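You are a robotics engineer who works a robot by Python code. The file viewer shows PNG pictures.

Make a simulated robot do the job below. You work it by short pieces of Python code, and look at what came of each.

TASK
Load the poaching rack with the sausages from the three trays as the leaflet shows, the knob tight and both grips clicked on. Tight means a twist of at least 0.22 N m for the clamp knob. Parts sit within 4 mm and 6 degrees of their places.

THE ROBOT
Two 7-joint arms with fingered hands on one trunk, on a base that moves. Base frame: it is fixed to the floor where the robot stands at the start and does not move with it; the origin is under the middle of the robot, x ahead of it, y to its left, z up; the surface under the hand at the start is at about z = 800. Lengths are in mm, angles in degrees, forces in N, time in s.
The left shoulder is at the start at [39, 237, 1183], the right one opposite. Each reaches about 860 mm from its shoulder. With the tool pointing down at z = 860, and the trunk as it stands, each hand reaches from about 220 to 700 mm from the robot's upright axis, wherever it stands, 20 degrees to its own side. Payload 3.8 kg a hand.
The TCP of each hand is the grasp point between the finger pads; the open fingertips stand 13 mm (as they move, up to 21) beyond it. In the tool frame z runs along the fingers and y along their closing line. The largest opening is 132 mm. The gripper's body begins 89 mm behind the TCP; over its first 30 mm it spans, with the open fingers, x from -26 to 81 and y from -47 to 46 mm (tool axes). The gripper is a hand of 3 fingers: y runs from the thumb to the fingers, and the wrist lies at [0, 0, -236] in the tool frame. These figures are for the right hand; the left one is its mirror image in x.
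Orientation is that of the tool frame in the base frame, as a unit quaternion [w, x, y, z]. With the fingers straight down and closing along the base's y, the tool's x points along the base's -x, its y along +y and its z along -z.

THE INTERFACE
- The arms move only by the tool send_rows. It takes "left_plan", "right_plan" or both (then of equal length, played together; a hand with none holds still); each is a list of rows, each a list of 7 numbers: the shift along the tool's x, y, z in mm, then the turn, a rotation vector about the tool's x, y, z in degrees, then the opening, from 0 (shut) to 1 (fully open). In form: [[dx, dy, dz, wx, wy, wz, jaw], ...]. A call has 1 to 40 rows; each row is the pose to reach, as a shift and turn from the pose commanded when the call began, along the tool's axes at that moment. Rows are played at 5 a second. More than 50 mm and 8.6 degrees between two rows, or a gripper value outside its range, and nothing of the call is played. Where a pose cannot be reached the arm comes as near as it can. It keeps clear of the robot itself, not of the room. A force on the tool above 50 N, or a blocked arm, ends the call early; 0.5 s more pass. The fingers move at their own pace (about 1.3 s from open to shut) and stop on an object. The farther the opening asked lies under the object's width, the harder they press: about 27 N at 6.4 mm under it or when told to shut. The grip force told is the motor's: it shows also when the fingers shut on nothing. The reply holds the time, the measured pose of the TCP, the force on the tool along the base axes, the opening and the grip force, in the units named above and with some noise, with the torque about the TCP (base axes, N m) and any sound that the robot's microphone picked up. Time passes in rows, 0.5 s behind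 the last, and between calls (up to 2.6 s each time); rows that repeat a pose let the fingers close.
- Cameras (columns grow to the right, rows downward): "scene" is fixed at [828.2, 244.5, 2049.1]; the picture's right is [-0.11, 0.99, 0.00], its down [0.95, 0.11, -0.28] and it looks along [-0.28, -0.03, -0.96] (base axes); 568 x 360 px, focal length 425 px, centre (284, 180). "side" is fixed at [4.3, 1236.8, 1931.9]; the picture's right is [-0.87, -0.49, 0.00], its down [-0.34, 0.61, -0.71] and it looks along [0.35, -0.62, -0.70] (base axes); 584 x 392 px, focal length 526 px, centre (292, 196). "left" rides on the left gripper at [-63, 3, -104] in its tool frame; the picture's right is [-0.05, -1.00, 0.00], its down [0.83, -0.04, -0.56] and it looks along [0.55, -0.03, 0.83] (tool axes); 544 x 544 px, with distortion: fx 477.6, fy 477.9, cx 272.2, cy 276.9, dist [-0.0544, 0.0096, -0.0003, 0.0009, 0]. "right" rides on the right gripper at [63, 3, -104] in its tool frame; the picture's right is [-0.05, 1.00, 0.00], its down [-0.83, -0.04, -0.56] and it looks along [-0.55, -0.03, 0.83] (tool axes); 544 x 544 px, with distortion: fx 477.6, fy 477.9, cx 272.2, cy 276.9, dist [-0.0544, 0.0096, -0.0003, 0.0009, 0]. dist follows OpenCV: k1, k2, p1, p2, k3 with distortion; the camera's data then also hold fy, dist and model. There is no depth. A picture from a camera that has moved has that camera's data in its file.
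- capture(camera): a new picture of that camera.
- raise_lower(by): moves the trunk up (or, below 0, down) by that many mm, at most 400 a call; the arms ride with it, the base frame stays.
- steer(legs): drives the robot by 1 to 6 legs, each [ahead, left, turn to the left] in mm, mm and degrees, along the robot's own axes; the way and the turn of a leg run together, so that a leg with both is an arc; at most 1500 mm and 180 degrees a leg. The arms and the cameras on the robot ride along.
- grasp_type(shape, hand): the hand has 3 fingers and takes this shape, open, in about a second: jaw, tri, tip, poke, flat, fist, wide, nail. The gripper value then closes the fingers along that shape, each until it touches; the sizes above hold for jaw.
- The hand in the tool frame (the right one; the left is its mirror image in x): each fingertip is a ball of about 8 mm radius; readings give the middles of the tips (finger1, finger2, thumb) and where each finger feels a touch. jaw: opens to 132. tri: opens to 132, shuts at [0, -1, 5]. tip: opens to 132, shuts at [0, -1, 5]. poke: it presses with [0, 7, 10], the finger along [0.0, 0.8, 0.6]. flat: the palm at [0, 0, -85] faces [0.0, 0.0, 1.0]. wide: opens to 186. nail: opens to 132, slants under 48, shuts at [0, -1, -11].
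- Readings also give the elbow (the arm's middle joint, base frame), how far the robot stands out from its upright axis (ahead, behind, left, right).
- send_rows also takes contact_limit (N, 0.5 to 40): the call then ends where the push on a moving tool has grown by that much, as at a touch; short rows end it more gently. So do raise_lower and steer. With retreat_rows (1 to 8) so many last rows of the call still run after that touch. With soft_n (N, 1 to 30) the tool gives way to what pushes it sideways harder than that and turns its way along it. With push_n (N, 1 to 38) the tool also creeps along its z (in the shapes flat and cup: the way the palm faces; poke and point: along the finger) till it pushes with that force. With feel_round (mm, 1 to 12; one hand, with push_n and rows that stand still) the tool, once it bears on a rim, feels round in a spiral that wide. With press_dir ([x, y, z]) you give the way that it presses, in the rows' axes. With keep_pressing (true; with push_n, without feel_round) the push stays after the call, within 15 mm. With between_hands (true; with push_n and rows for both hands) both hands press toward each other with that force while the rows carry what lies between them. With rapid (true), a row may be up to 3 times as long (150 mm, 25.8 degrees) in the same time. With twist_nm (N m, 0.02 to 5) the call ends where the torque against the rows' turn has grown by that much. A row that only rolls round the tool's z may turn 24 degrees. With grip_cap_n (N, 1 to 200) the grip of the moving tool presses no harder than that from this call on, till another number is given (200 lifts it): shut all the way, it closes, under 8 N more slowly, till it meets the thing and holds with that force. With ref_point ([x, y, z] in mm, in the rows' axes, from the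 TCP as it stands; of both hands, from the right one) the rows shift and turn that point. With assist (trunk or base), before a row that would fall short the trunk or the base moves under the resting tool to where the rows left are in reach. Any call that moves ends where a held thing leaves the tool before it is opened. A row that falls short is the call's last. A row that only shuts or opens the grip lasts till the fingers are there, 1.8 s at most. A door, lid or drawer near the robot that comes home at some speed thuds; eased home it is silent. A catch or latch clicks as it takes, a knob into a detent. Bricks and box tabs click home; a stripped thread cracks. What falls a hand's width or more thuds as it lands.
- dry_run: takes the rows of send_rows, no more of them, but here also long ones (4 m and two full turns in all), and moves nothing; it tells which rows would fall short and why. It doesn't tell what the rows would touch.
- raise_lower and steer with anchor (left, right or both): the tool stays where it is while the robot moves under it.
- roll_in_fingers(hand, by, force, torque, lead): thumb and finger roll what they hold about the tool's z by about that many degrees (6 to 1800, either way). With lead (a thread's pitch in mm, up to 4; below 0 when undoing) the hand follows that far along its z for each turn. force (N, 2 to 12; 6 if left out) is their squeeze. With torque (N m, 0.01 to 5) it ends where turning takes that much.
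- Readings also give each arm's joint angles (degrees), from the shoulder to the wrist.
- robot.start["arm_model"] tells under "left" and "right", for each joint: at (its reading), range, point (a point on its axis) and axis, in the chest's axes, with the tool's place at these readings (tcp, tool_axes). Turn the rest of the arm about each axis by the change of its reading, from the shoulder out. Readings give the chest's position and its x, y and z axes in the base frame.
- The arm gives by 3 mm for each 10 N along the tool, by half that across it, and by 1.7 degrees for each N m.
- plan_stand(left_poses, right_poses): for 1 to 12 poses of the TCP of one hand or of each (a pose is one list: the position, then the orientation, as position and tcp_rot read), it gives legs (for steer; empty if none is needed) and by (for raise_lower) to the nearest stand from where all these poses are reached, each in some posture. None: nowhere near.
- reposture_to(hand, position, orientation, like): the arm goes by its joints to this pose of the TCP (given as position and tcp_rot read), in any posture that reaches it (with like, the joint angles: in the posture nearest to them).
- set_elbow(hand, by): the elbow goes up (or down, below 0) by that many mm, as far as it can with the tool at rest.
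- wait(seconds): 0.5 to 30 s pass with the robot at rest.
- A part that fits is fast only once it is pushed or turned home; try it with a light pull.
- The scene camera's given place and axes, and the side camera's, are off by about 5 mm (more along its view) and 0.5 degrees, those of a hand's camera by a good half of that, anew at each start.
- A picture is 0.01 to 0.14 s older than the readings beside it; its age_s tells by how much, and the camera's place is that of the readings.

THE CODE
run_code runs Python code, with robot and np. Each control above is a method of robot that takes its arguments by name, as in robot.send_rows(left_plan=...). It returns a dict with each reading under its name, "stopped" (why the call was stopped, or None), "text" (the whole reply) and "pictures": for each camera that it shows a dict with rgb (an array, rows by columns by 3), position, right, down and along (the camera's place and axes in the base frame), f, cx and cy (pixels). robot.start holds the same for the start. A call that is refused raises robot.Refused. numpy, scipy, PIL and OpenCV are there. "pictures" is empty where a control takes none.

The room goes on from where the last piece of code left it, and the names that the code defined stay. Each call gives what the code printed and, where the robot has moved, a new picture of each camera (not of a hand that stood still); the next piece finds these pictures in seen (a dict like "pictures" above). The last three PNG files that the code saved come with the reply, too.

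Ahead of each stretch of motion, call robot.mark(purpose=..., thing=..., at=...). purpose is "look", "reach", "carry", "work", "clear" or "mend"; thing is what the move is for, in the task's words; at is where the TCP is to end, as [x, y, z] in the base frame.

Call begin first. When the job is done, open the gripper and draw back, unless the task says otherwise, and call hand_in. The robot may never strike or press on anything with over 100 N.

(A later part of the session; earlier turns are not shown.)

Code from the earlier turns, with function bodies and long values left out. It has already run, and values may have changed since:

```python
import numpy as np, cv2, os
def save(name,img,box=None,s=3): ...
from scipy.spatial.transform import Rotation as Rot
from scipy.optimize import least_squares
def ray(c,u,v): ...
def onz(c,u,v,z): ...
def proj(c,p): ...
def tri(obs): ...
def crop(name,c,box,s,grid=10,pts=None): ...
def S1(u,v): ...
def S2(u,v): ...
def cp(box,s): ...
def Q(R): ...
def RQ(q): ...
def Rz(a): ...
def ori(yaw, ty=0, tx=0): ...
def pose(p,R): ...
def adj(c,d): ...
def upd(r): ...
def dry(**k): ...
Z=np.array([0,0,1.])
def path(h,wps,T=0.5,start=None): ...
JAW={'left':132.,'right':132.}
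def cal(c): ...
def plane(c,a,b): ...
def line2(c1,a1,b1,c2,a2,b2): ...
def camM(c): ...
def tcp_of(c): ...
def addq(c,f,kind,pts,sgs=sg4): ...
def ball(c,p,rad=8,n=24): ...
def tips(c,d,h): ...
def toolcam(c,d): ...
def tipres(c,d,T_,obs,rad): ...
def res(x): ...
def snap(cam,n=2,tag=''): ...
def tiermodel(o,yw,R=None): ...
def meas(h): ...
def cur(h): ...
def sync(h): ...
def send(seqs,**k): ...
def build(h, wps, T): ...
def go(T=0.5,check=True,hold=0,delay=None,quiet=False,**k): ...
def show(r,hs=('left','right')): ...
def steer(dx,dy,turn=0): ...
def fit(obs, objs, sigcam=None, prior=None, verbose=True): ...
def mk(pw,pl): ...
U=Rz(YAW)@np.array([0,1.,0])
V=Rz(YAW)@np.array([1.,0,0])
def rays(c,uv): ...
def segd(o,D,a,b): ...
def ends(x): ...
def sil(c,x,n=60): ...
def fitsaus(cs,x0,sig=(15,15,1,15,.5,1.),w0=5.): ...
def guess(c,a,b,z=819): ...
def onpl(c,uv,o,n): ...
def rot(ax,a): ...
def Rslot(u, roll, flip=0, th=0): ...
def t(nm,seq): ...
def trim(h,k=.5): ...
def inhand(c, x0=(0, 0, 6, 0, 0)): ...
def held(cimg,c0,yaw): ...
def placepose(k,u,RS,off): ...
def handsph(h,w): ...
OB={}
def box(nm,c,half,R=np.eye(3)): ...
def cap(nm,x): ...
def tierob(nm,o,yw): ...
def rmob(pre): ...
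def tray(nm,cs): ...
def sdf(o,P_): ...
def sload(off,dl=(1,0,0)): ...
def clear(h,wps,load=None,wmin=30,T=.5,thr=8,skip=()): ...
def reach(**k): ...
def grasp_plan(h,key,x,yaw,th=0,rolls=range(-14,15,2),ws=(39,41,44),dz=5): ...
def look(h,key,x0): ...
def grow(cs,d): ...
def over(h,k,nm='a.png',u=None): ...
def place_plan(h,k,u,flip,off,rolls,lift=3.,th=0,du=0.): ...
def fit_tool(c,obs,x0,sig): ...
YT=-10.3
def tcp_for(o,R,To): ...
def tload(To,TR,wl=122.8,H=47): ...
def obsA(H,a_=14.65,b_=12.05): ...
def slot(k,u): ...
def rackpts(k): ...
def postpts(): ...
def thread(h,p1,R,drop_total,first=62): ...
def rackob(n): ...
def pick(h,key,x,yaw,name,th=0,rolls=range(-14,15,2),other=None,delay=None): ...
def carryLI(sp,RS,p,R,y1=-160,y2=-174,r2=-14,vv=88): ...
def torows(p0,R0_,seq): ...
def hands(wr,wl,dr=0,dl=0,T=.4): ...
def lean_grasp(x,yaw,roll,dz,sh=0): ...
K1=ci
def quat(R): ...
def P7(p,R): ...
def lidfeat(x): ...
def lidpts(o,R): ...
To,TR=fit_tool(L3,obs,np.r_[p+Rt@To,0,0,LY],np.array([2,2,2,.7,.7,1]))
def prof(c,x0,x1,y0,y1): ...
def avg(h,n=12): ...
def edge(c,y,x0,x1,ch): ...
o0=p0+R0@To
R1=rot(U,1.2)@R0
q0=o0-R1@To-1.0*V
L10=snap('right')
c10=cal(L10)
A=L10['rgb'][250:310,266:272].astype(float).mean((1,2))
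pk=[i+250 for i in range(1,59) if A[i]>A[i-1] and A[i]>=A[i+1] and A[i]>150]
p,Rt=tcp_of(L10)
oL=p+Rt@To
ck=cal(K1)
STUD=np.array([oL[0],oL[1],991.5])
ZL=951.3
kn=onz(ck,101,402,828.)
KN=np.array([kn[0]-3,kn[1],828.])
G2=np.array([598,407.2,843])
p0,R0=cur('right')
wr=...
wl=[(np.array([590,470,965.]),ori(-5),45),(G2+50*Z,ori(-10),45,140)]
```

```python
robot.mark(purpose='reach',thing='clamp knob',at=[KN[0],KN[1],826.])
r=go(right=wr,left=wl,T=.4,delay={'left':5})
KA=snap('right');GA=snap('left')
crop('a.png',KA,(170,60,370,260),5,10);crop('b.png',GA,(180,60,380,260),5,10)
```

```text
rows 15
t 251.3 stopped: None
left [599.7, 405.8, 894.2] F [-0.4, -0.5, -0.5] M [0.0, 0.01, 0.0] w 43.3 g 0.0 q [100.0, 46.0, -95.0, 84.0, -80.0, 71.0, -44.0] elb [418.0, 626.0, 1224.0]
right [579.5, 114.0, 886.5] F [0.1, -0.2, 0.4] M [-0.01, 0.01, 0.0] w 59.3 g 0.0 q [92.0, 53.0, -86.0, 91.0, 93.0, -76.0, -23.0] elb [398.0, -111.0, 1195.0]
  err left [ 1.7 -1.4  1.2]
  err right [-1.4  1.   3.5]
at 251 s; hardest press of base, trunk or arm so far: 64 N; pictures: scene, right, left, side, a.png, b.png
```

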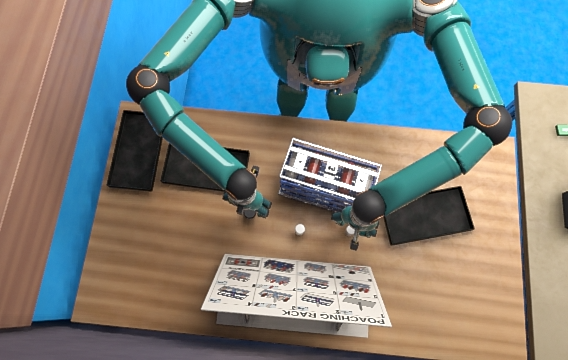

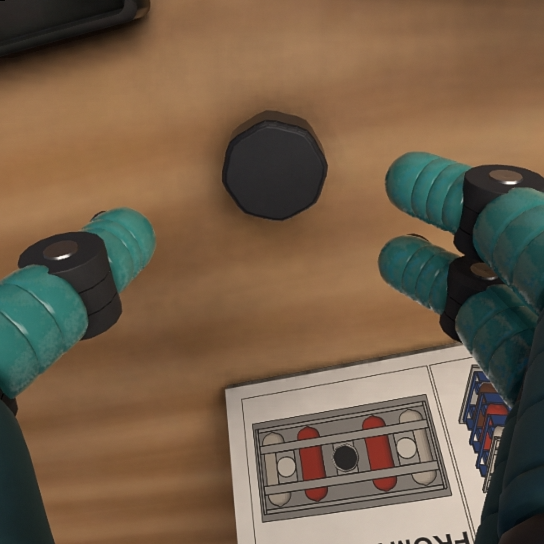

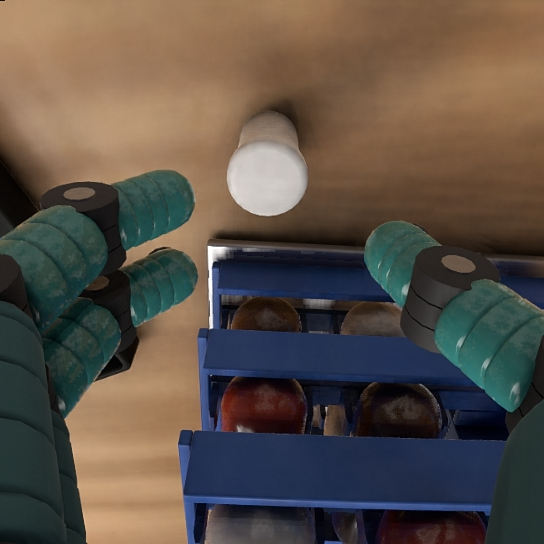

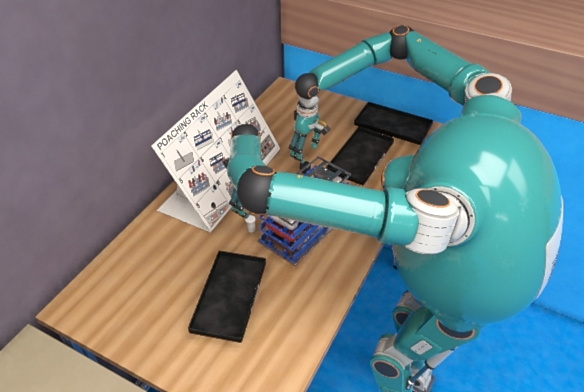

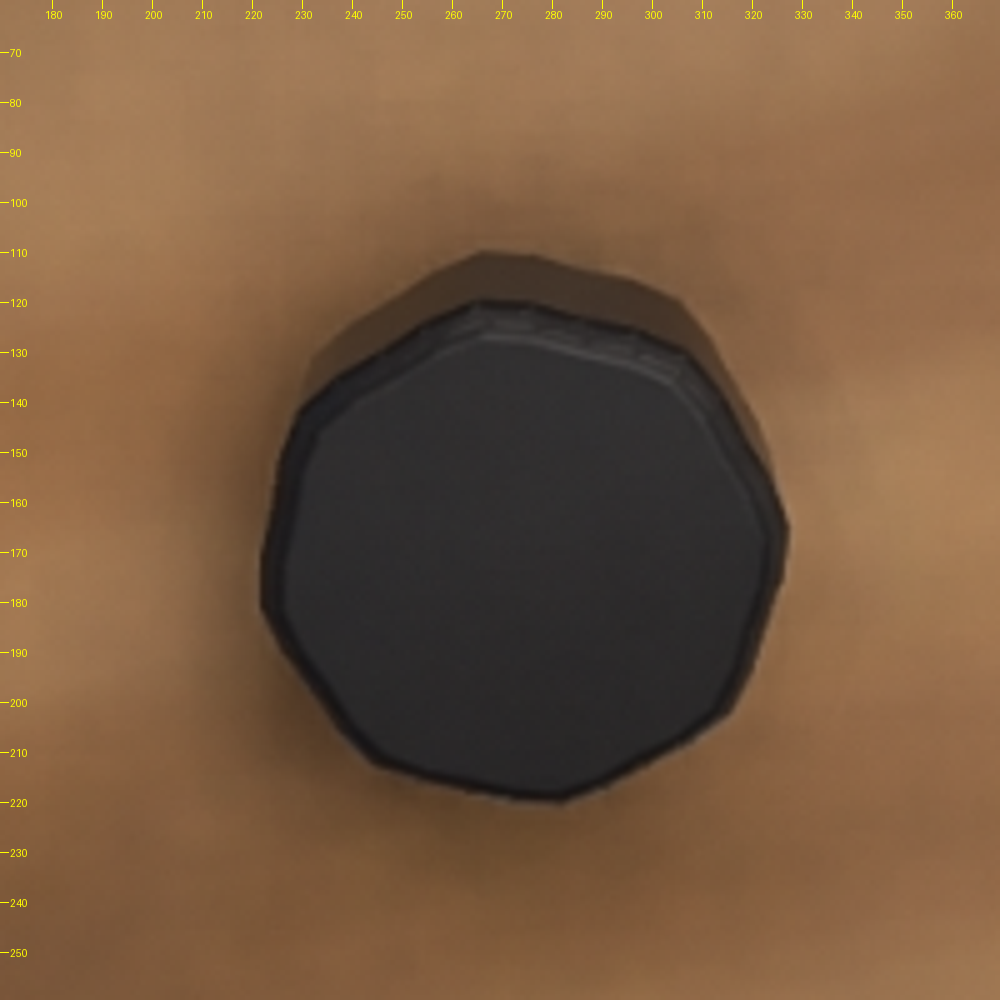

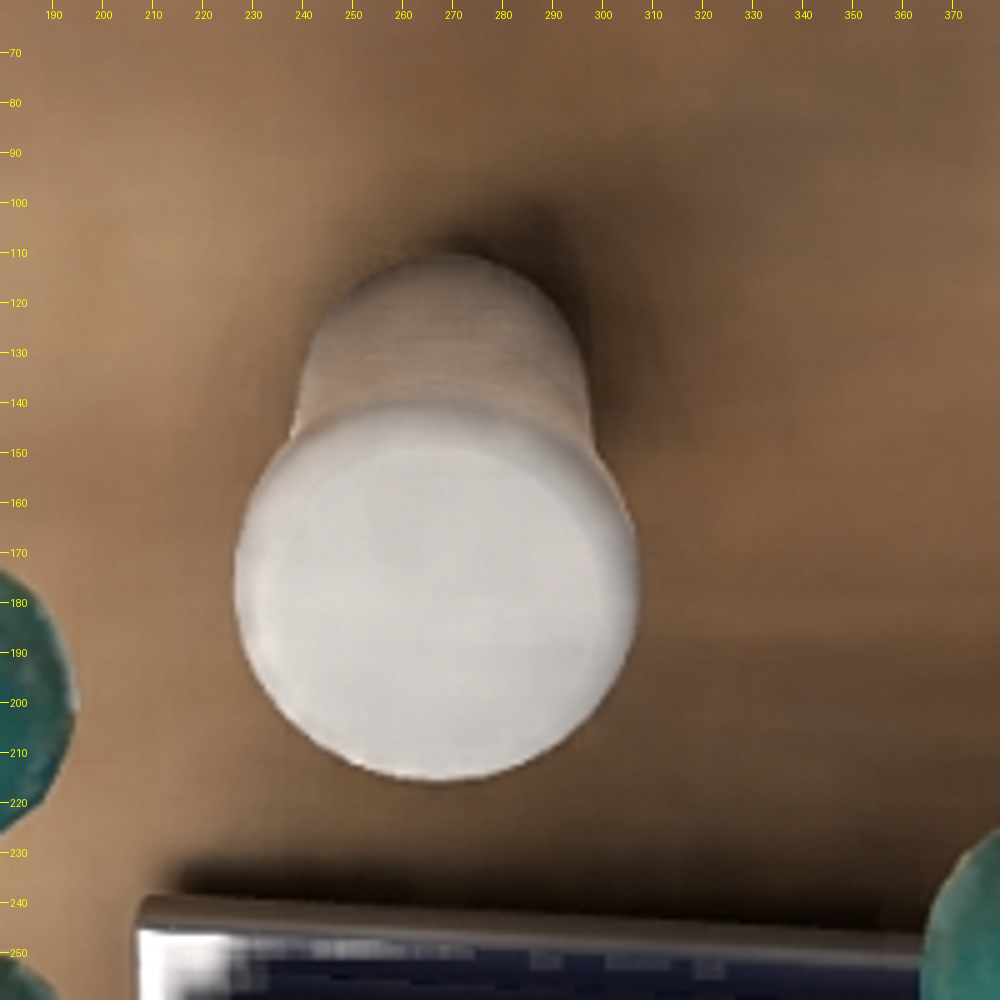

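```python
cA=cal(KA);cG=cal(GA)
kv=[(267,119.5),(306,130),(327.3,165),(315.5,202),(281,220.3),(244.5,212.5),(221.5,180),(229,141.5)]
for z in(824,826.5,829):
    P_=np.array([onz(cA,*uv,z) for uv in kv]);c_=P_.mean(0);print(z,c_.round(1),np.linalg.norm(P_-c_,axis=1).round(1),np.degrees(np.arctan2(*(P_-c_)[:,[1,0]].T)).round(0), 'K1',onz(ck,101,401.5,z).round(1),np.linalg.norm(onz(ck,68.5,402,z)-onz(ck,133.5,401,z)).round(1))
# head height from its lower edge
for z in(812,814,816): print(z,onz(cA,267,109.7,z).round(1),onz(cA,267,119.5,826.5).round(1))
gv=[(226.3,177),(307.3,178),(267,216),(238,203),(297,203.5)]
for z in(839,841,843):
    P_=np.array([onz(cG,*uv,z) for uv in gv]);s=least_squares(lambda x:np.linalg.norm(P_[:,:2]-x[:2],axis=1)-x[2],[600,407,12]);print(z,s.x.round(1))
P_=np.array([onz(cG,*uv,801.5) for uv in[(269,110),(245,121),(292,121),(240.5,132),(296.5,132)]]);s=least_squares(lambda x:np.linalg.norm(P_[:,:2]-x[:2],axis=1)-x[2],[600,407,12]);print('foot',s.x.round(1))
r=upd(robot.grasp_type(shape='tip',hand='right'));JAW['right']=132;print(r['right_fingertips'],r['right_width'],r['right_position']);print(r['text'][-300:])
```

```text
824 [584.4 114.5 824. ] [19.9 19.6 19.9 19.9 19.9 20.  19.9 20.1] [ 174.  132.   86.   41.   -5.  -48.  -95. -139.] K1 [587.2 111.1 824. ] 37.4
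826.5 [583.5 114.7 826.5] [19.6 19.4 19.6 19.6 19.6 19.7 19.6 19.8] [ 174.  132.   86.   41.   -5.  -48.  -95. -139.] K1 [584.9 112.4 826.5] 36.9
829 [582.5 114.9 829. ] [19.3 19.1 19.3 19.3 19.3 19.4 19.3 19.5] [ 174.  132.   86.   41.   -5.  -48.  -95. -139.] K1 [582.6 113.7 829. ] 36.5
812 [564.3 116.4 812. ] [564.  116.7 826.5]
814 [563.8 116.5 814. ] [564.  116.7 826.5]
816 [563.3 116.7 816. ] [564.  116.7 826.5]
839 [598.3 410.6  14.4]
841 [599.1 410.5  14.2]
843 [599.9 410.4  14. ]
foot [601.  410.2  12.1]
[[11.5, 71.7, 6.4], [-12.2, 73.1, 6.2], [-0.4, -73.5, 4.7]] 126.0 [579.6, 114.0, 886.4]
ft (down, up): [-468.0, 13.0]
robot x, y, heading: [74.2, 279.8, 0.1]
stands out: [611.0, 280.0, 423.0, 463.0]
chest position: [70.4, 276.9, 1173.6]
chest axes: [[0.9833, 0.0009, -0.1822], [-0.0009, 1.0, 0.0], [0.1822, 0.0002, 0.9833]]
hardest press of base, trunk or arm so far: 64 N
stops so far: 1
at 252 s; hardest press of base, trunk or arm so far: 64 N; pictures: scene, right, side
```

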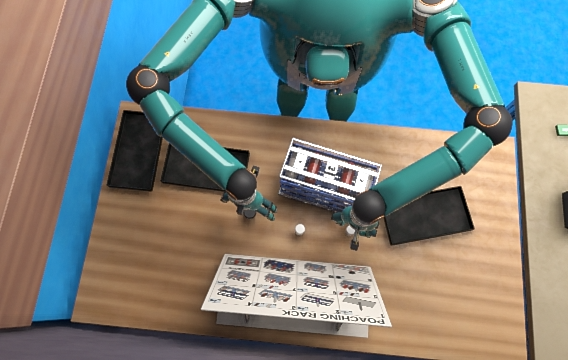

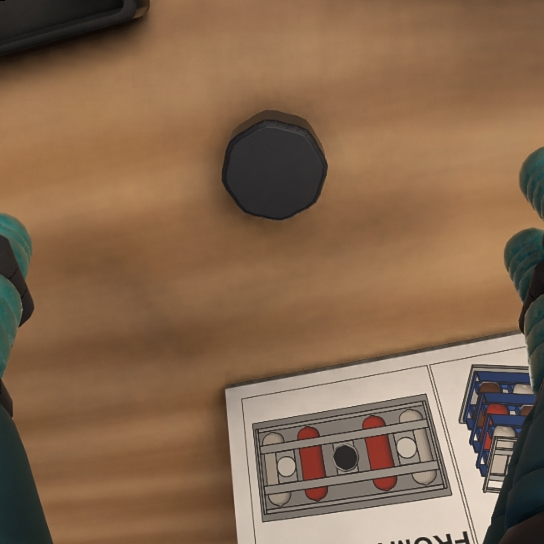

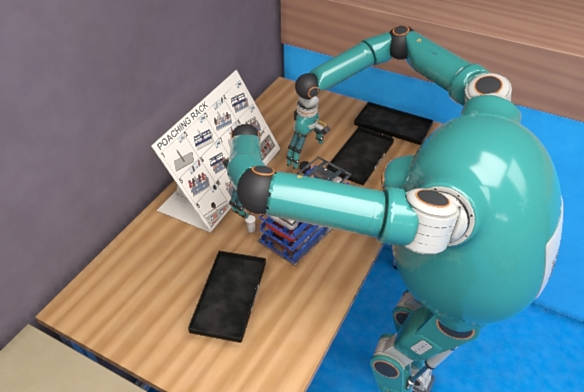

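```python
trim('right',.8);trim('left',.6)
KN=np.array([582.7,114.8,829.5]);Rk=ori(-4)
g=np.array([KN[0],KN[1],828.3])-.8*Rk[:,1]
r=go(right=[(g+25*Z,Rk,58,45),(g,Rk,50,45),('grip',0,2)],T=.3,grip_cap_n=12)
print(r['right_fingertips']);KB=snap('right');crop('a.png',KB,(130,90,410,370),4,10)
```

```text
rows 11
t 255.8 stopped: None
right [581.1, 114.8, 829.4] F [0.1, 0.1, -0.4] M [-0.01, -0.01, -0.04] w 29.4 g 11.7 q [88.0, 50.0, -88.0, 88.0, 89.0, -70.0, -29.0] elb [406.0, -103.0, 1166.0]
   left_mean force : [-0.13, -0.27, 0.16]
   right_mean force : [0.26, 0.04, 0.06]
   right_touch : [[9.1, 16.1, 5.7], [-7.3, 17.3, 5.1], [-0.7, -18.1, 3.7]]
  err right [-1.5  0.8  1.1]
[[12.2, 19.7, 5.2], [-13.0, 20.8, 3.8], [-0.6, -24.6, 3.9]]
at 256 s; hardest press of base, trunk or arm so far: 64 N; pictures: scene, right, side, a.png
```

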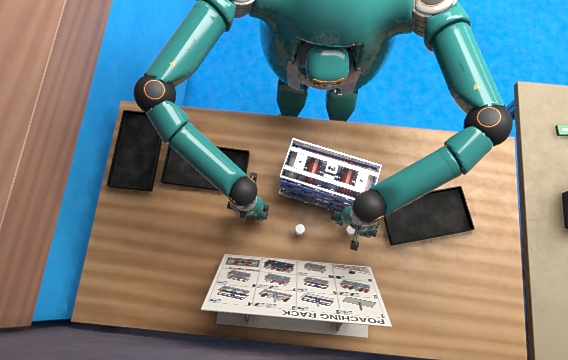

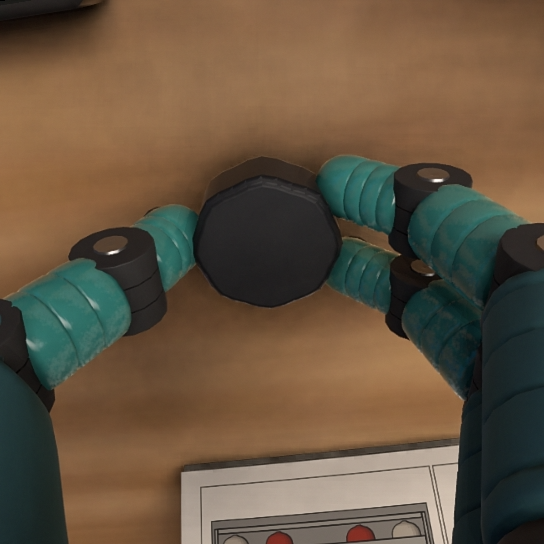

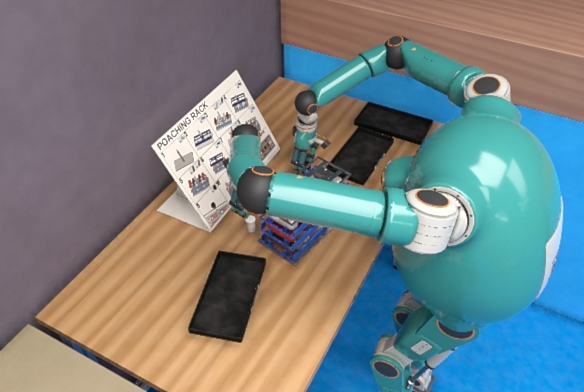

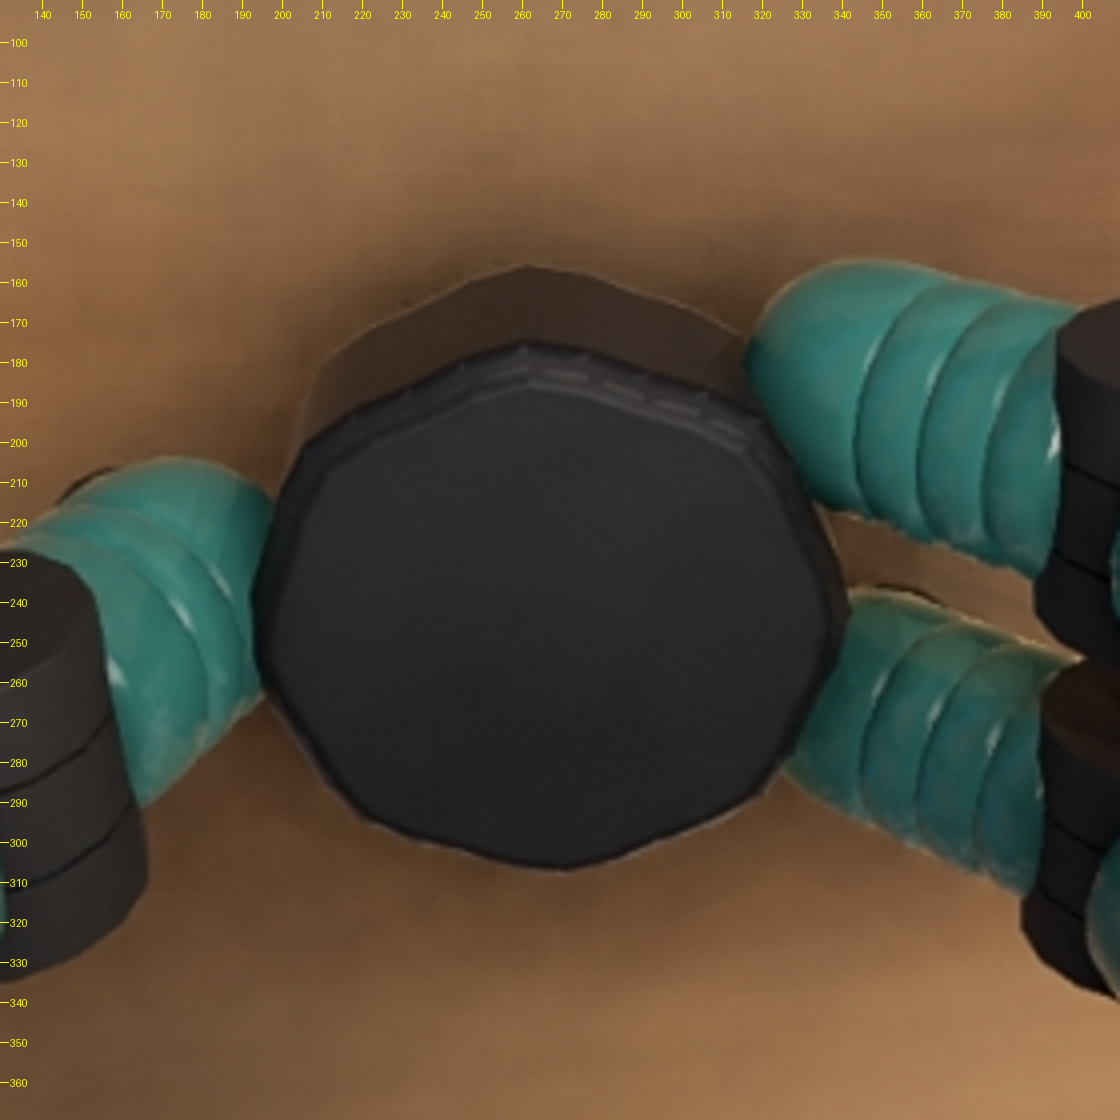

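```python
def knobfit(c,kv,r0=19.3):
    cc=cal(c);p,Rt=tcp_of(c)
    def f(x): return np.r_[np.concatenate([proj(cc,p+Rt@(x[:3]+Rot.from_rotvec(np.radians([x[4],x[5],0])).as_matrix()@np.array([r0*np.cos(np.radians(x[3]+45*i)),r0*np.sin(np.radians(x[3]+45*i)),0])))[0]-uv for i,uv in enumerate(kv)])/1.,x[4:]/1.]
    s=least_squares(f,[0,0,0,0,0,0]);print(s.x.round(2),np.abs(s.fun).max().round(1));return s.x
xk=knobfit(KB,[(262,174.3),(318,193.5),(342,243),(320,288),(269,307.3),(220,294.5),(192.3,246),(205.3,200.5)])
Rk2=ori(YT);hov=np.array([STUD[0],STUD[1],1064.])-Rk2@np.array([xk[0],xk[1],0])
p0,R0=cur('right');OB.pop('knob')
wr=[(p0+50*Z,R0,0,130),(np.array([555,150,1010.]),ori(-6),0),(hov+np.array([25,-55,0]),Rk2,0),(hov,Rk2,0,150)]
KL=np.array([[0,0,6,19.3],[0,0,20,11]],float)
clear('right',wr,KL,T=.4,thr=50,skip=('table',))
G2=np.array([600.5,410.3,844.]);Rg2=ori(-10);g2=np.array([G2[0],G2[1],832.])-1.5*Rg2[:,1]
wl=[(g2+28*Z,Rg2,45,50),(g2,Rg2,42,45),('grip',0,2)]
clear('left',wl,None,T=.4,thr=40,skip=('table','grip2'));reach(right=wr,left=wl);hands(wr,wl)
```

```text
[-1.47 -0.51 -0.45 -0.08 -0.42 -1.01] 3.4
clear 13 rows [(41.0, 'load', 'post', 12), (44.4, 'load', 'btray2', 1), (44.4, 'load', 'btray3', 1), (47.0, 'hand', 'btray2', 1), (47.0, 'hand', 'btray3', 1)]
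clear 11 rows [(-1.4, 'hand', 'lid', 11), (13.8, 'hand', 's2LO', 11), (16.8, 'hand', 'T2 wall1', 11), (31.1, 'hand', 'plate', 11), (33.9, 'hand', 'T2 pin1_121', 11), (35.2, 'hand', 'T0 wall1', 11), (35.7, 'hand', 'T1 wall1', 2), (37.2, 'hand', 'T2 pin1_83', 11)]
every row is in reach
hands apart 67
at 256 s; hardest press of base, trunk or arm so far: 64 N; pictures: scene, side
```

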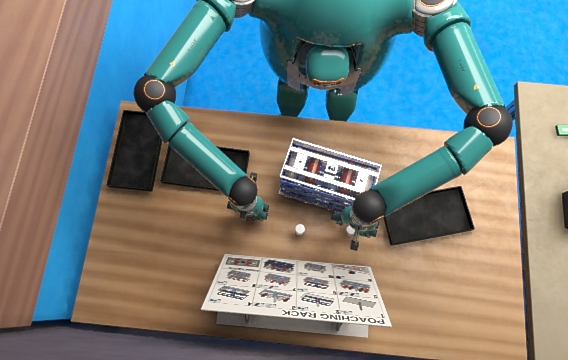

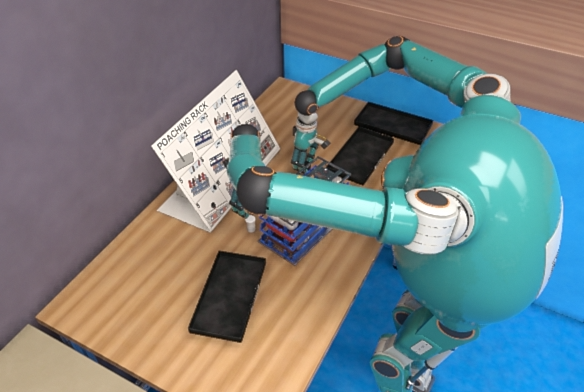

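```python
Rg2=ori(-10,10);gc=np.array([G2[0],G2[1],828.]);g2=gc-5*Rg2[:,2]-2.0*Rg2[:,1]
wl=[(g2-34*Rg2[:,2],Rg2,45,40),(g2,Rg2,42,45)]
m=clear('left',wl,None,T=.4,thr=40,skip=('table','grip2'));assert m>10 and reach(right=wr,left=wl) and hands(wr,wl)>30
robot.mark(purpose='carry',thing='clamp knob',at=[STUD[0],STUD[1],1018.])
r=go(right=wr,left=wl,T=.4,hold=1)
KC=snap('right');GB=snap('left');cC=cal(KC)
crop('a.png',KC,(130,0,410,330),3.6,10,np.r_[proj(cC,lidpts(np.r_[STUD[:2],ZL],Rz(YT))),proj(cC,STUD)])
```

```text
clear 10 rows [(22.8, 'hand', 'lid', 10), (32.9, 'hand', 'plate', 10), (34.5, 'hand', 'T2 wall1', 10), (36.0, 'hand', 's2LO', 10), (36.2, 'hand', 'T0 wall1', 10), (36.9, 'hand', 'T1 wall1', 1)]
every row is in reach
hands apart 100
rows 14
t 259.0 stopped: None
left [600.6, 409.5, 832.5] F [-0.1, 0.0, 0.0] M [-0.01, 0.04, 0.0] w 41.7 g 0.1 q [94.0, 37.0, -95.0, 66.0, -75.0, 76.0, -55.0] elb [429.0, 585.0, 1171.0]
right [463.7, 329.5, 1063.4] F [0.1, -0.8, 0.7] M [-0.02, 0.0, 0.02] w 29.4 g 12.5 q [116.0, 33.0, -77.0, 95.0, 109.0, -88.0, 8.0] elb [421.0, 33.0, 1296.0]
   right_touch : [[8.9, 14.7, 4.8], [-7.9, 16.4, 5.1], [0.1, -19.2, 4.4]]
  err left [-0.4  1.3 -0.4]
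  err right [-0.2 -0.1 -0.6]
at 259 s; hardest press of base, trunk or arm so far: 64 N; pictures: scene, right, left, side, a.png
```

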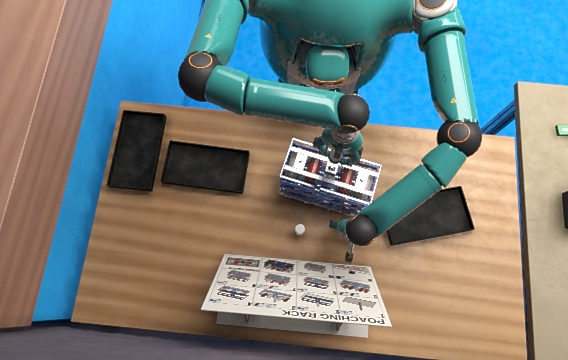

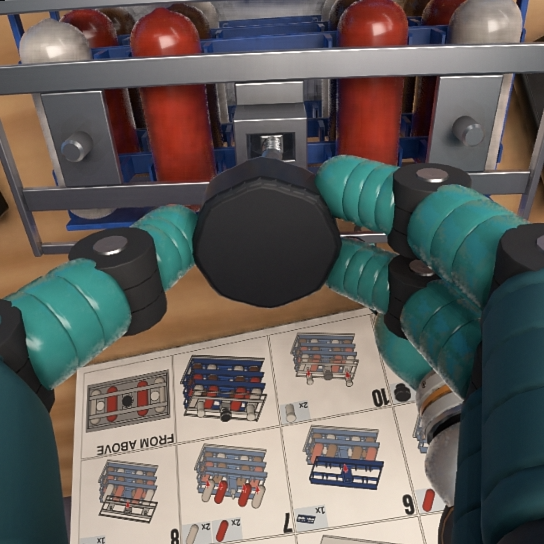

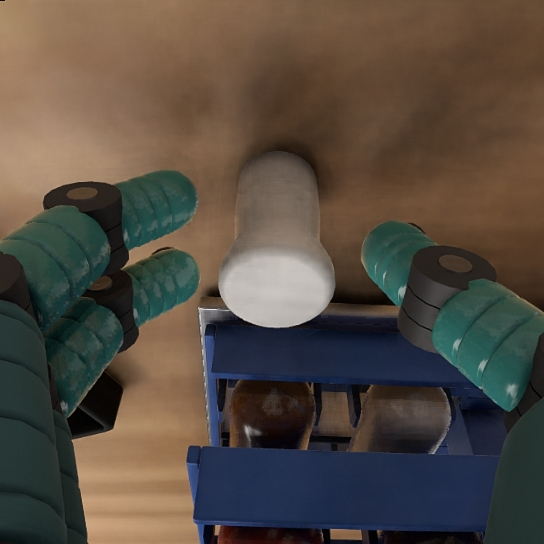

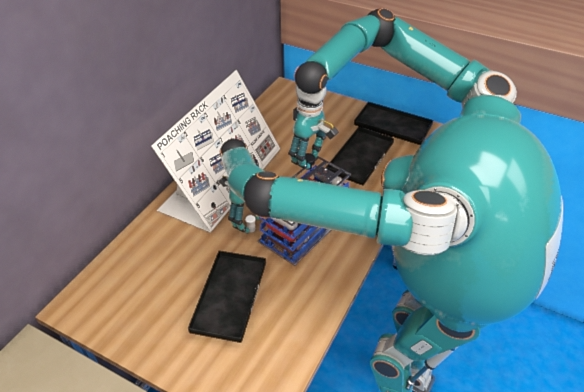

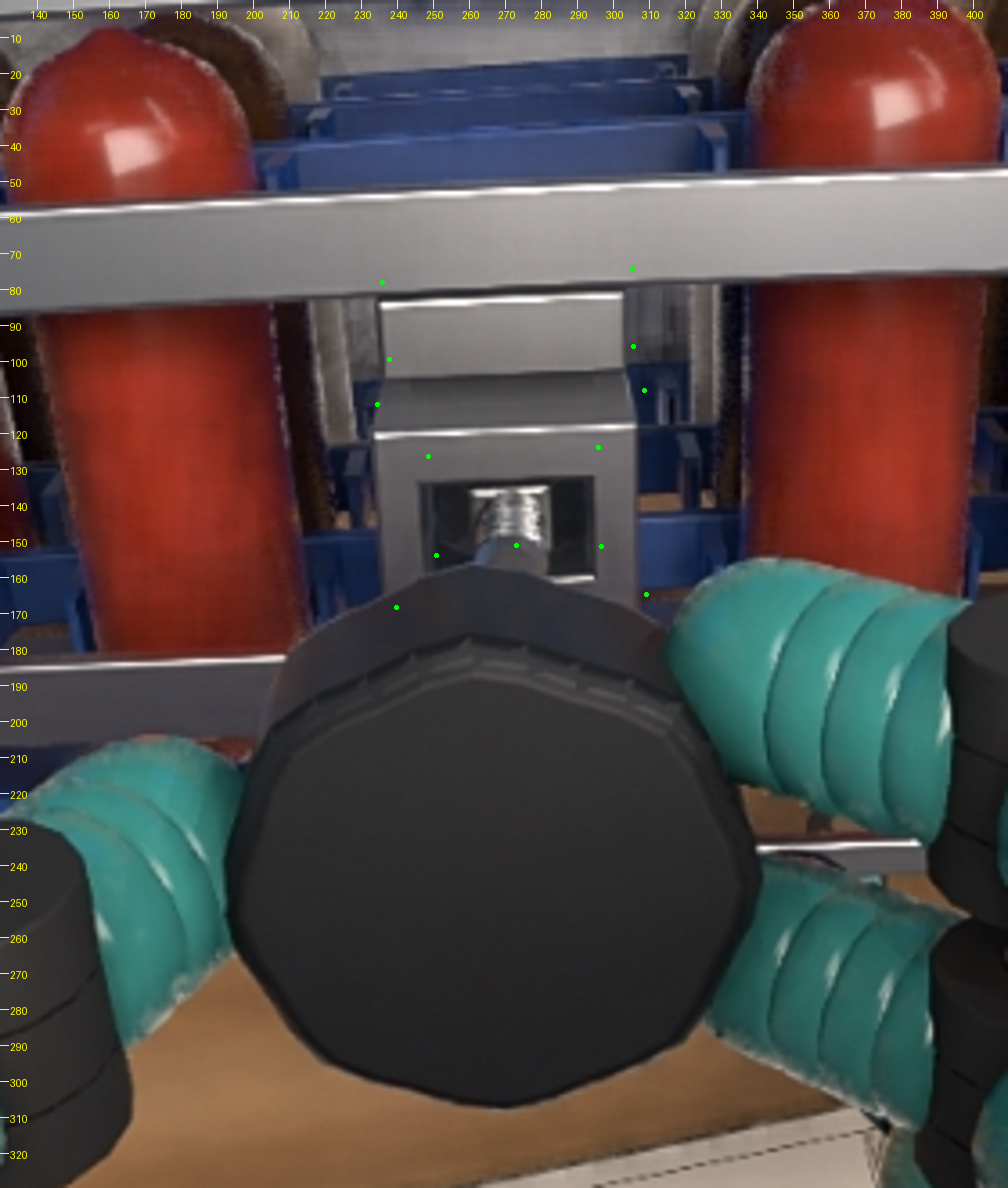

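```python
crop('a.png',KC,(225,105,320,180),11,5);crop('b.png',KC,(40,115,115,185),10,5);crop('c.png',KC,(430,100,505,170),10,5)
```

```text
at 259 s; hardest press of base, trunk or arm so far: 64 N; pictures: a.png, b.png, c.png
```

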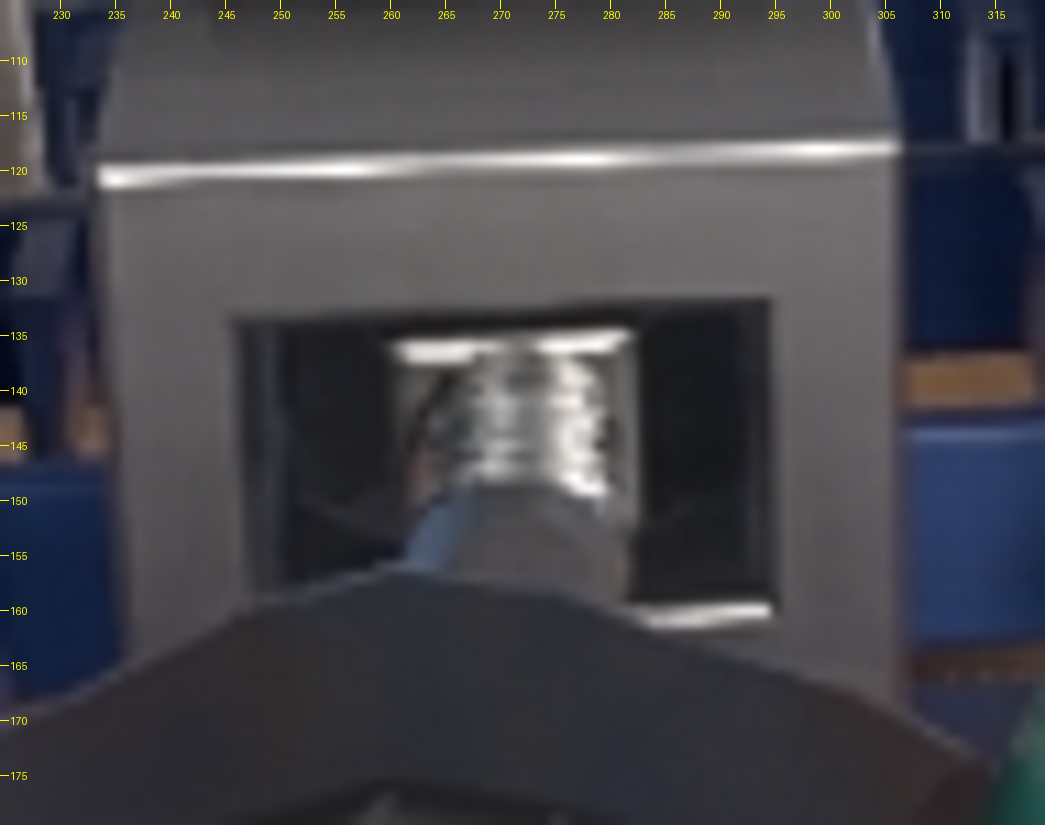

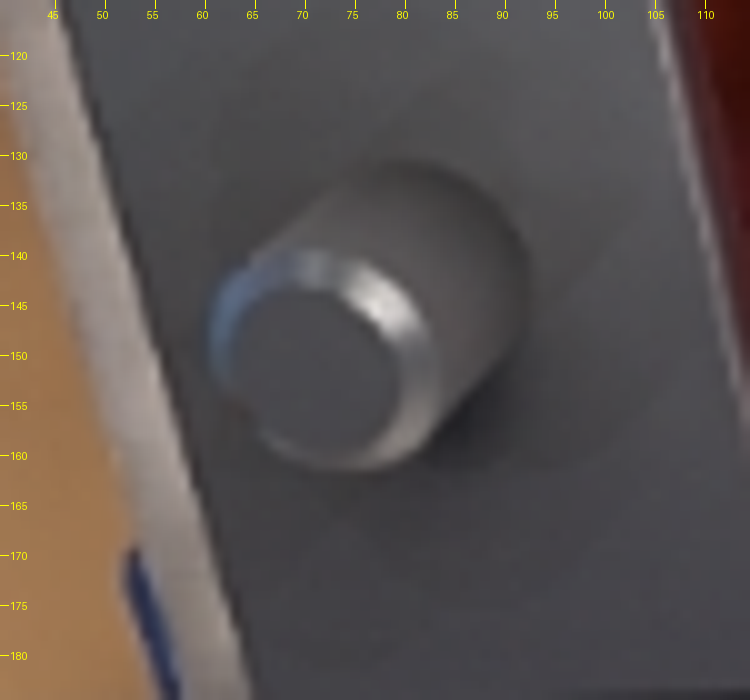

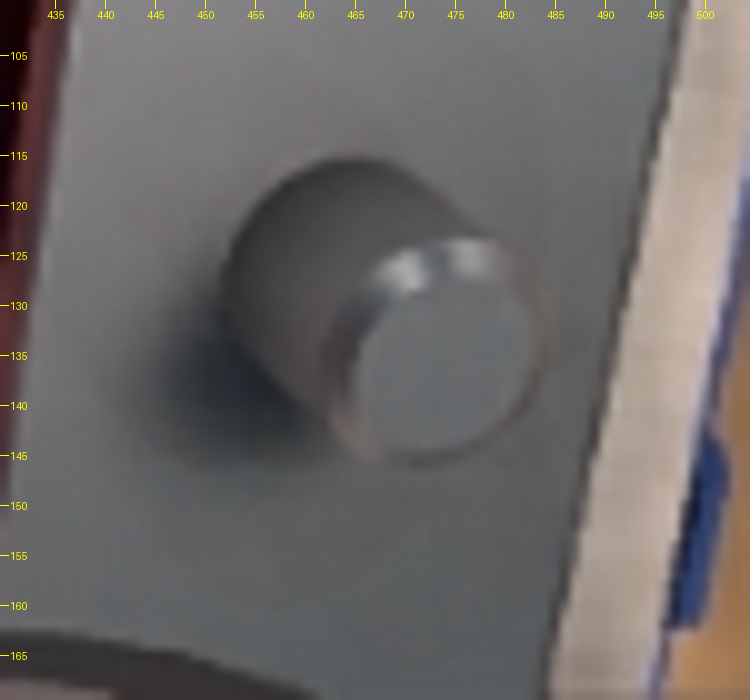

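```python
def tri2(*obs):
    s=least_squares(lambda p:np.concatenate([proj(c,p)[0]-uv for c,uv in obs]),np.r_[STUD]);return s.x,s.fun.round(1)
S1,e=tri2((cC,(271.7,158.6)),(c10,(268,313.3)));print('stud',S1.round(1),e)
for uvC,uv10 in(((233.2,120.5),(203.3,241.3)),((306.5,118),(326.5,236.3))):
    q,e=tri2((cC,uvC),(c10,uv10));print('hub',q.round(1),e,((q-S1)@V).round(1),((q-S1)@U).round(1))
for z in(969,970.5,972):
    a_,b_=onz(cC,71,151.7,z),onz(cC,473.7,136.3,z);print(z,a_.round(1),b_.round(1),np.linalg.norm(a_-b_).round(1),((a_+b_)/2).round(1),np.degrees(np.arctan2(-(b_-a_)[0],(b_-a_)[1])).round(1))
xk=knobfit(KC,[(260.5,176),(316.5,194.5),(341.3,243),(319.5,288.5),(269,307.5),(220,295),(192,248),(204.3,202.5)])
p,Rt=tcp_of(KC);kc=p+Rt@xk[:3];print('knob',kc.round(1),Rt[:,2].round(4),'need',(S1-kc).round(1))
```

```text
stud [468.5 328.2 990.4] [ 1.6 -0.  -1.1  0. ]
hub [454.9 315.6 975.2] [ 1.6  0.1 -1.   0. ] -11.1 -14.9
hub [460.7 344.8 975.1] [ 2.7 -0.3 -1.7  0.1] -10.7 14.9
969 [452.4 242.2 969. ] [485.7 411.4 969. ] 172.4 [469.1 326.8 969. ] -11.1
970.5 [452.1 243.  970.5] [485.1 410.9 970.5] 171.1 [468.6 327.  970.5] -11.1
972 [451.7 243.7 972. ] [484.5 410.4 972. ] 169.8 [468.1 327.1 972. ] -11.1
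[-1.94 -0.72 -0.12 -0.64 -0.39 -0.69] 3.0
knob [ 465.8  326.7 1061.8] [ 0.0034  0.0009 -1.    ] need [  2.8   1.6 -71.5]
at 259 s; hardest press of base, trunk or arm so far: 64 N; pictures: none, as the robot has not moved
```

```python
S2=onz(cC,271.7,158.6,S1[2]);STUD=S2;d=S2-kc;print(d)
p0,R0=cur('right');q0=p0+np.array([d[0],d[1],0]);zt=p0[2]+d[2]+27.5
q=lambda z:np.array([q0[0],q0[1],z])
r=go(right=[(q(zt+7),R0,0,70)],T=.3)
KD=snap('right');cD=cal(KD);crop('a.png',KD,(0,0,544,330),2,10,proj(cD,lidpts(np.r_[468.6,327.2,949.8],Rz(-11.1))))
print(zt,tcp_of(KD)[0]+tcp_of(KD)[1]@xk[:3])
```

```text
[  2.64317403   0.95835749 -71.45300341]
rows 5
t 260.4 stopped: None
right [467.0, 330.3, 1026.1] F [0.1, -0.2, 0.0] M [0.02, 0.0, 0.01] w 29.4 g 12.1 q [114.0, 32.0, -80.0, 96.0, 106.0, -85.0, 8.0] elb [426.0, 34.0, 1282.0]
   right_touch : [[8.9, 15.0, 5.1], [-7.4, 16.3, 4.6], [-0.5, -19.7, 4.4]]
  err right [ 0.5 -0.3 -0.9]
1020.0469965933788 [ 467.85702546  328.02775697 1026.3822331 ]
at 260 s; hardest press of base, trunk or arm so far: 64 N; pictures: scene, right, side, a.png
```

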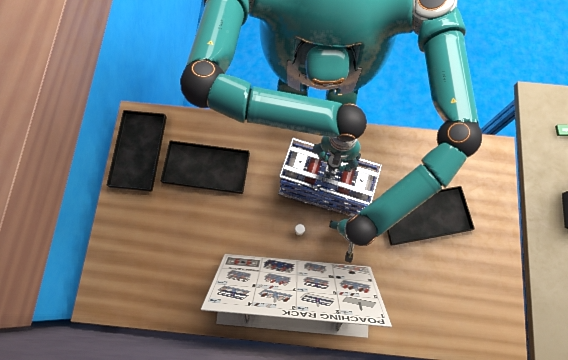

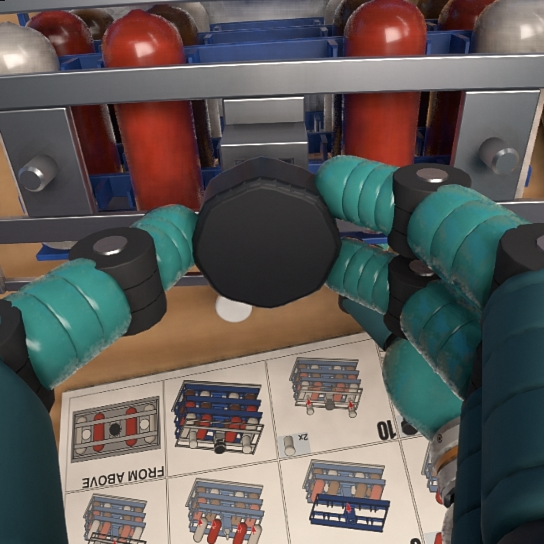

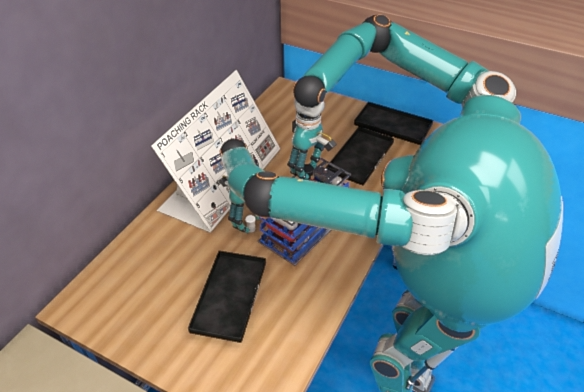

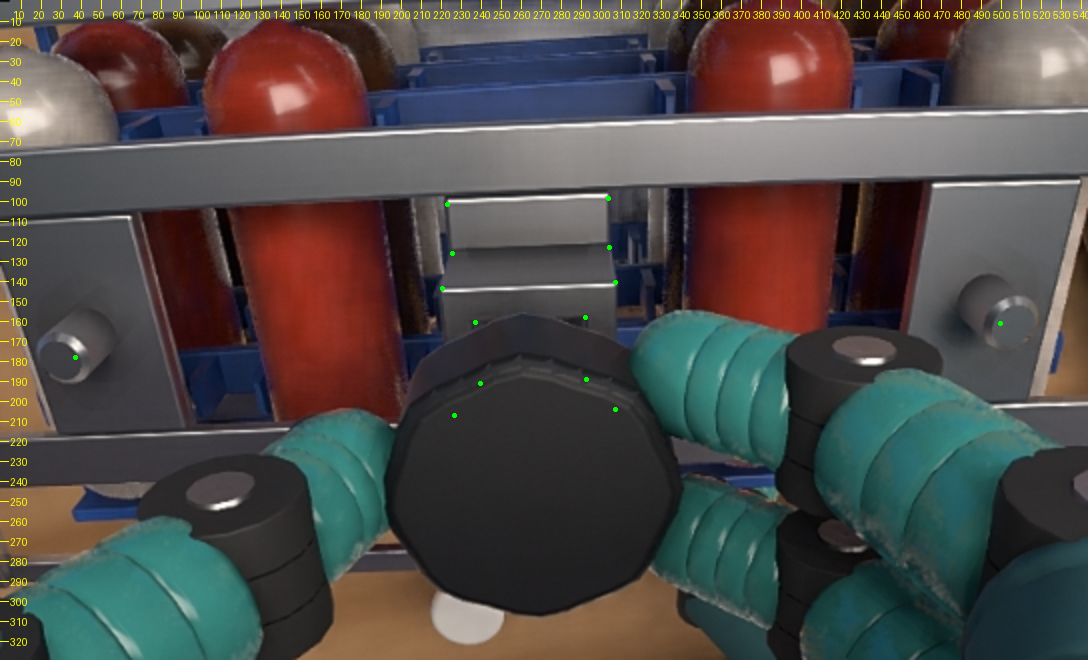

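```python
p0,R0=cur('right');q0=p0+np.array([.5,-.2,0])
r=go(right=[(q0-4*Z,R0,0,15),(q0-24*Z,R0,0,9)],T=.1,contact_limit=4)
KE=snap('right');cE=cal(KE);crop('a.png',KE,(120,60,420,330),3.5,10,proj(cE,lidpts(np.r_[468.6,327.2,949.8],Rz(-11.1))))
print(zt,tcp_of(KE)[0]+tcp_of(KE)[1]@xk[:3]);print([l for l in r['text'].split('\n') if 'sound' in l or 'hear' in l])
```

```text
rows 14
t 262.2 stopped: stopped in row 7 (right hand): the force on the tool changed by as much as was asked; the commanded pose now lies on the row's line, as far along as the tool got
right [466.0, 330.3, 1017.6] F [0.0, -0.6, 0.5] M [-0.03, 0.0, 0.03] w 29.6 g 11.8 q [113.0, 31.0, -80.0, 96.0, 105.0, -84.0, 8.0] elb [428.0, 33.0, 1275.0]
   right_touch : [[8.8, 14.9, 5.5], [-7.6, 16.0, 4.5], [0.0, -19.1, 3.4]]
   stopped in row 7 (right hand) : the force on the tool changed by as much as was asked; the commanded pose now lies on the row's line, as far along as the tool got
  err right [0. 0. 0.]
1020.0469965933788 [ 467.21564662  328.30486585 1018.22354878]
[]
at 262 s; hardest press of base, trunk or arm so far: 64 N; pictures: scene, right, side, a.png
```

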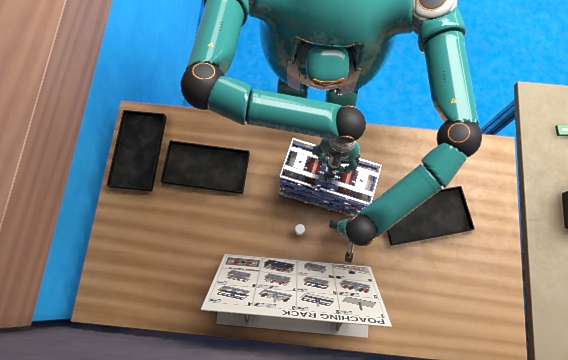

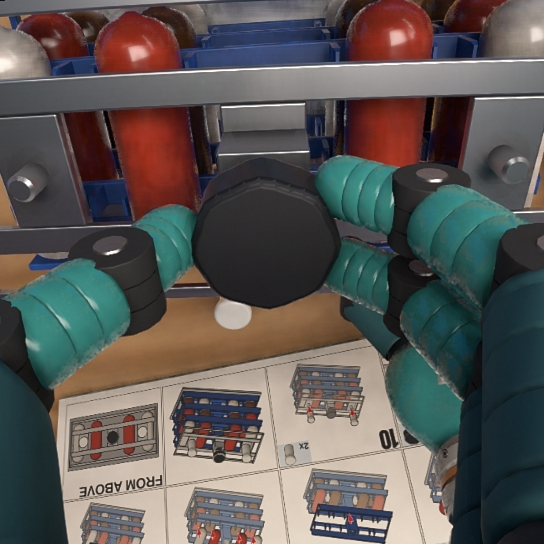

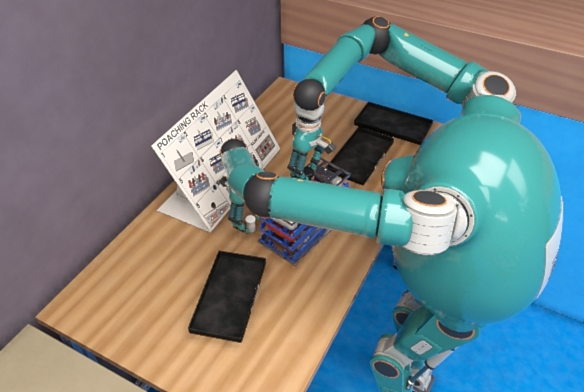

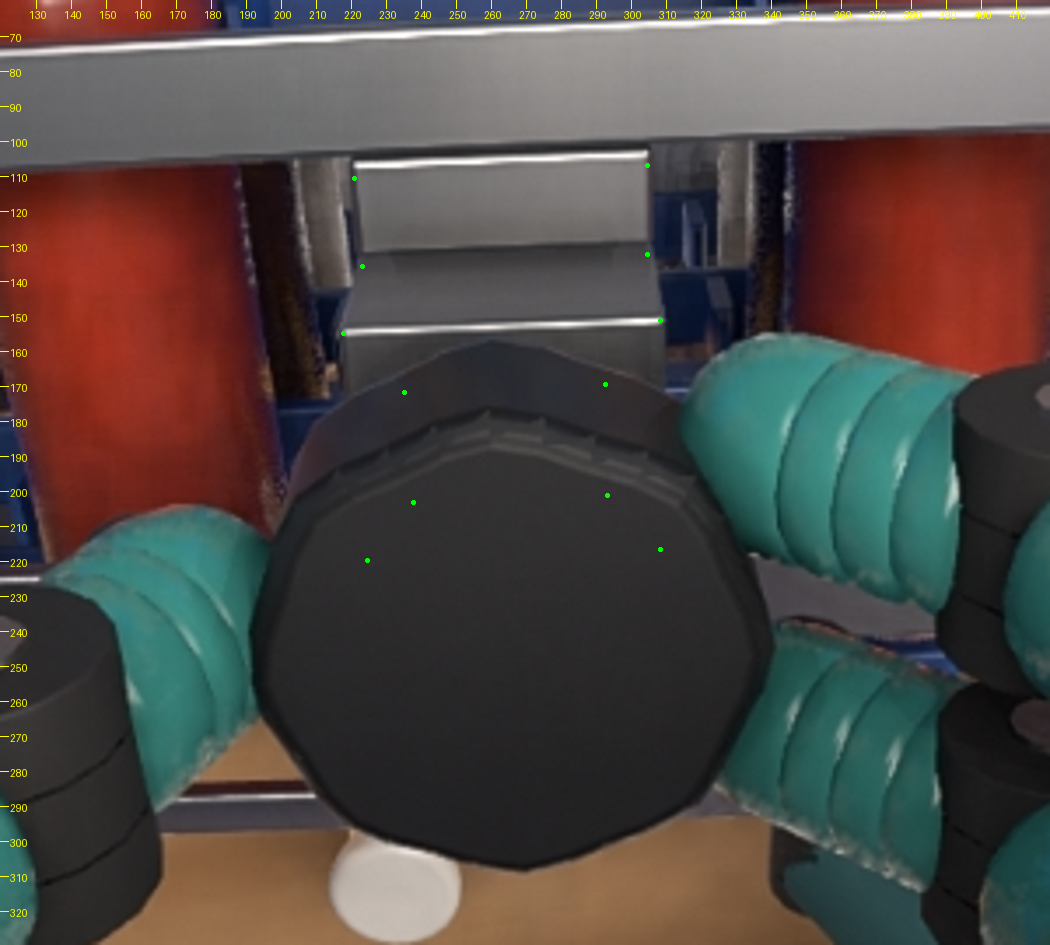

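```python
print([l for l in r['text'].split('\n') if 'allow' in l])
for ang in(120,160,180,200):
    n=int(np.ceil(ang/16));rows=[[0,0,0,0,0,ang*(i+1)/n,0] for i in range(n)]
    print(ang,robot.dry_run(right_plan=rows)['text'].split('\n')[0][:300])
```

```text
["right joints allow a turn about the tool's z of: [200.0, -180.0]"]
120 every row is in reach
160 every row is in reach
180 every row is in reach
200 every row is in reach
at 262 s; hardest press of base, trunk or arm so far: 64 N; pictures: scene, side
```

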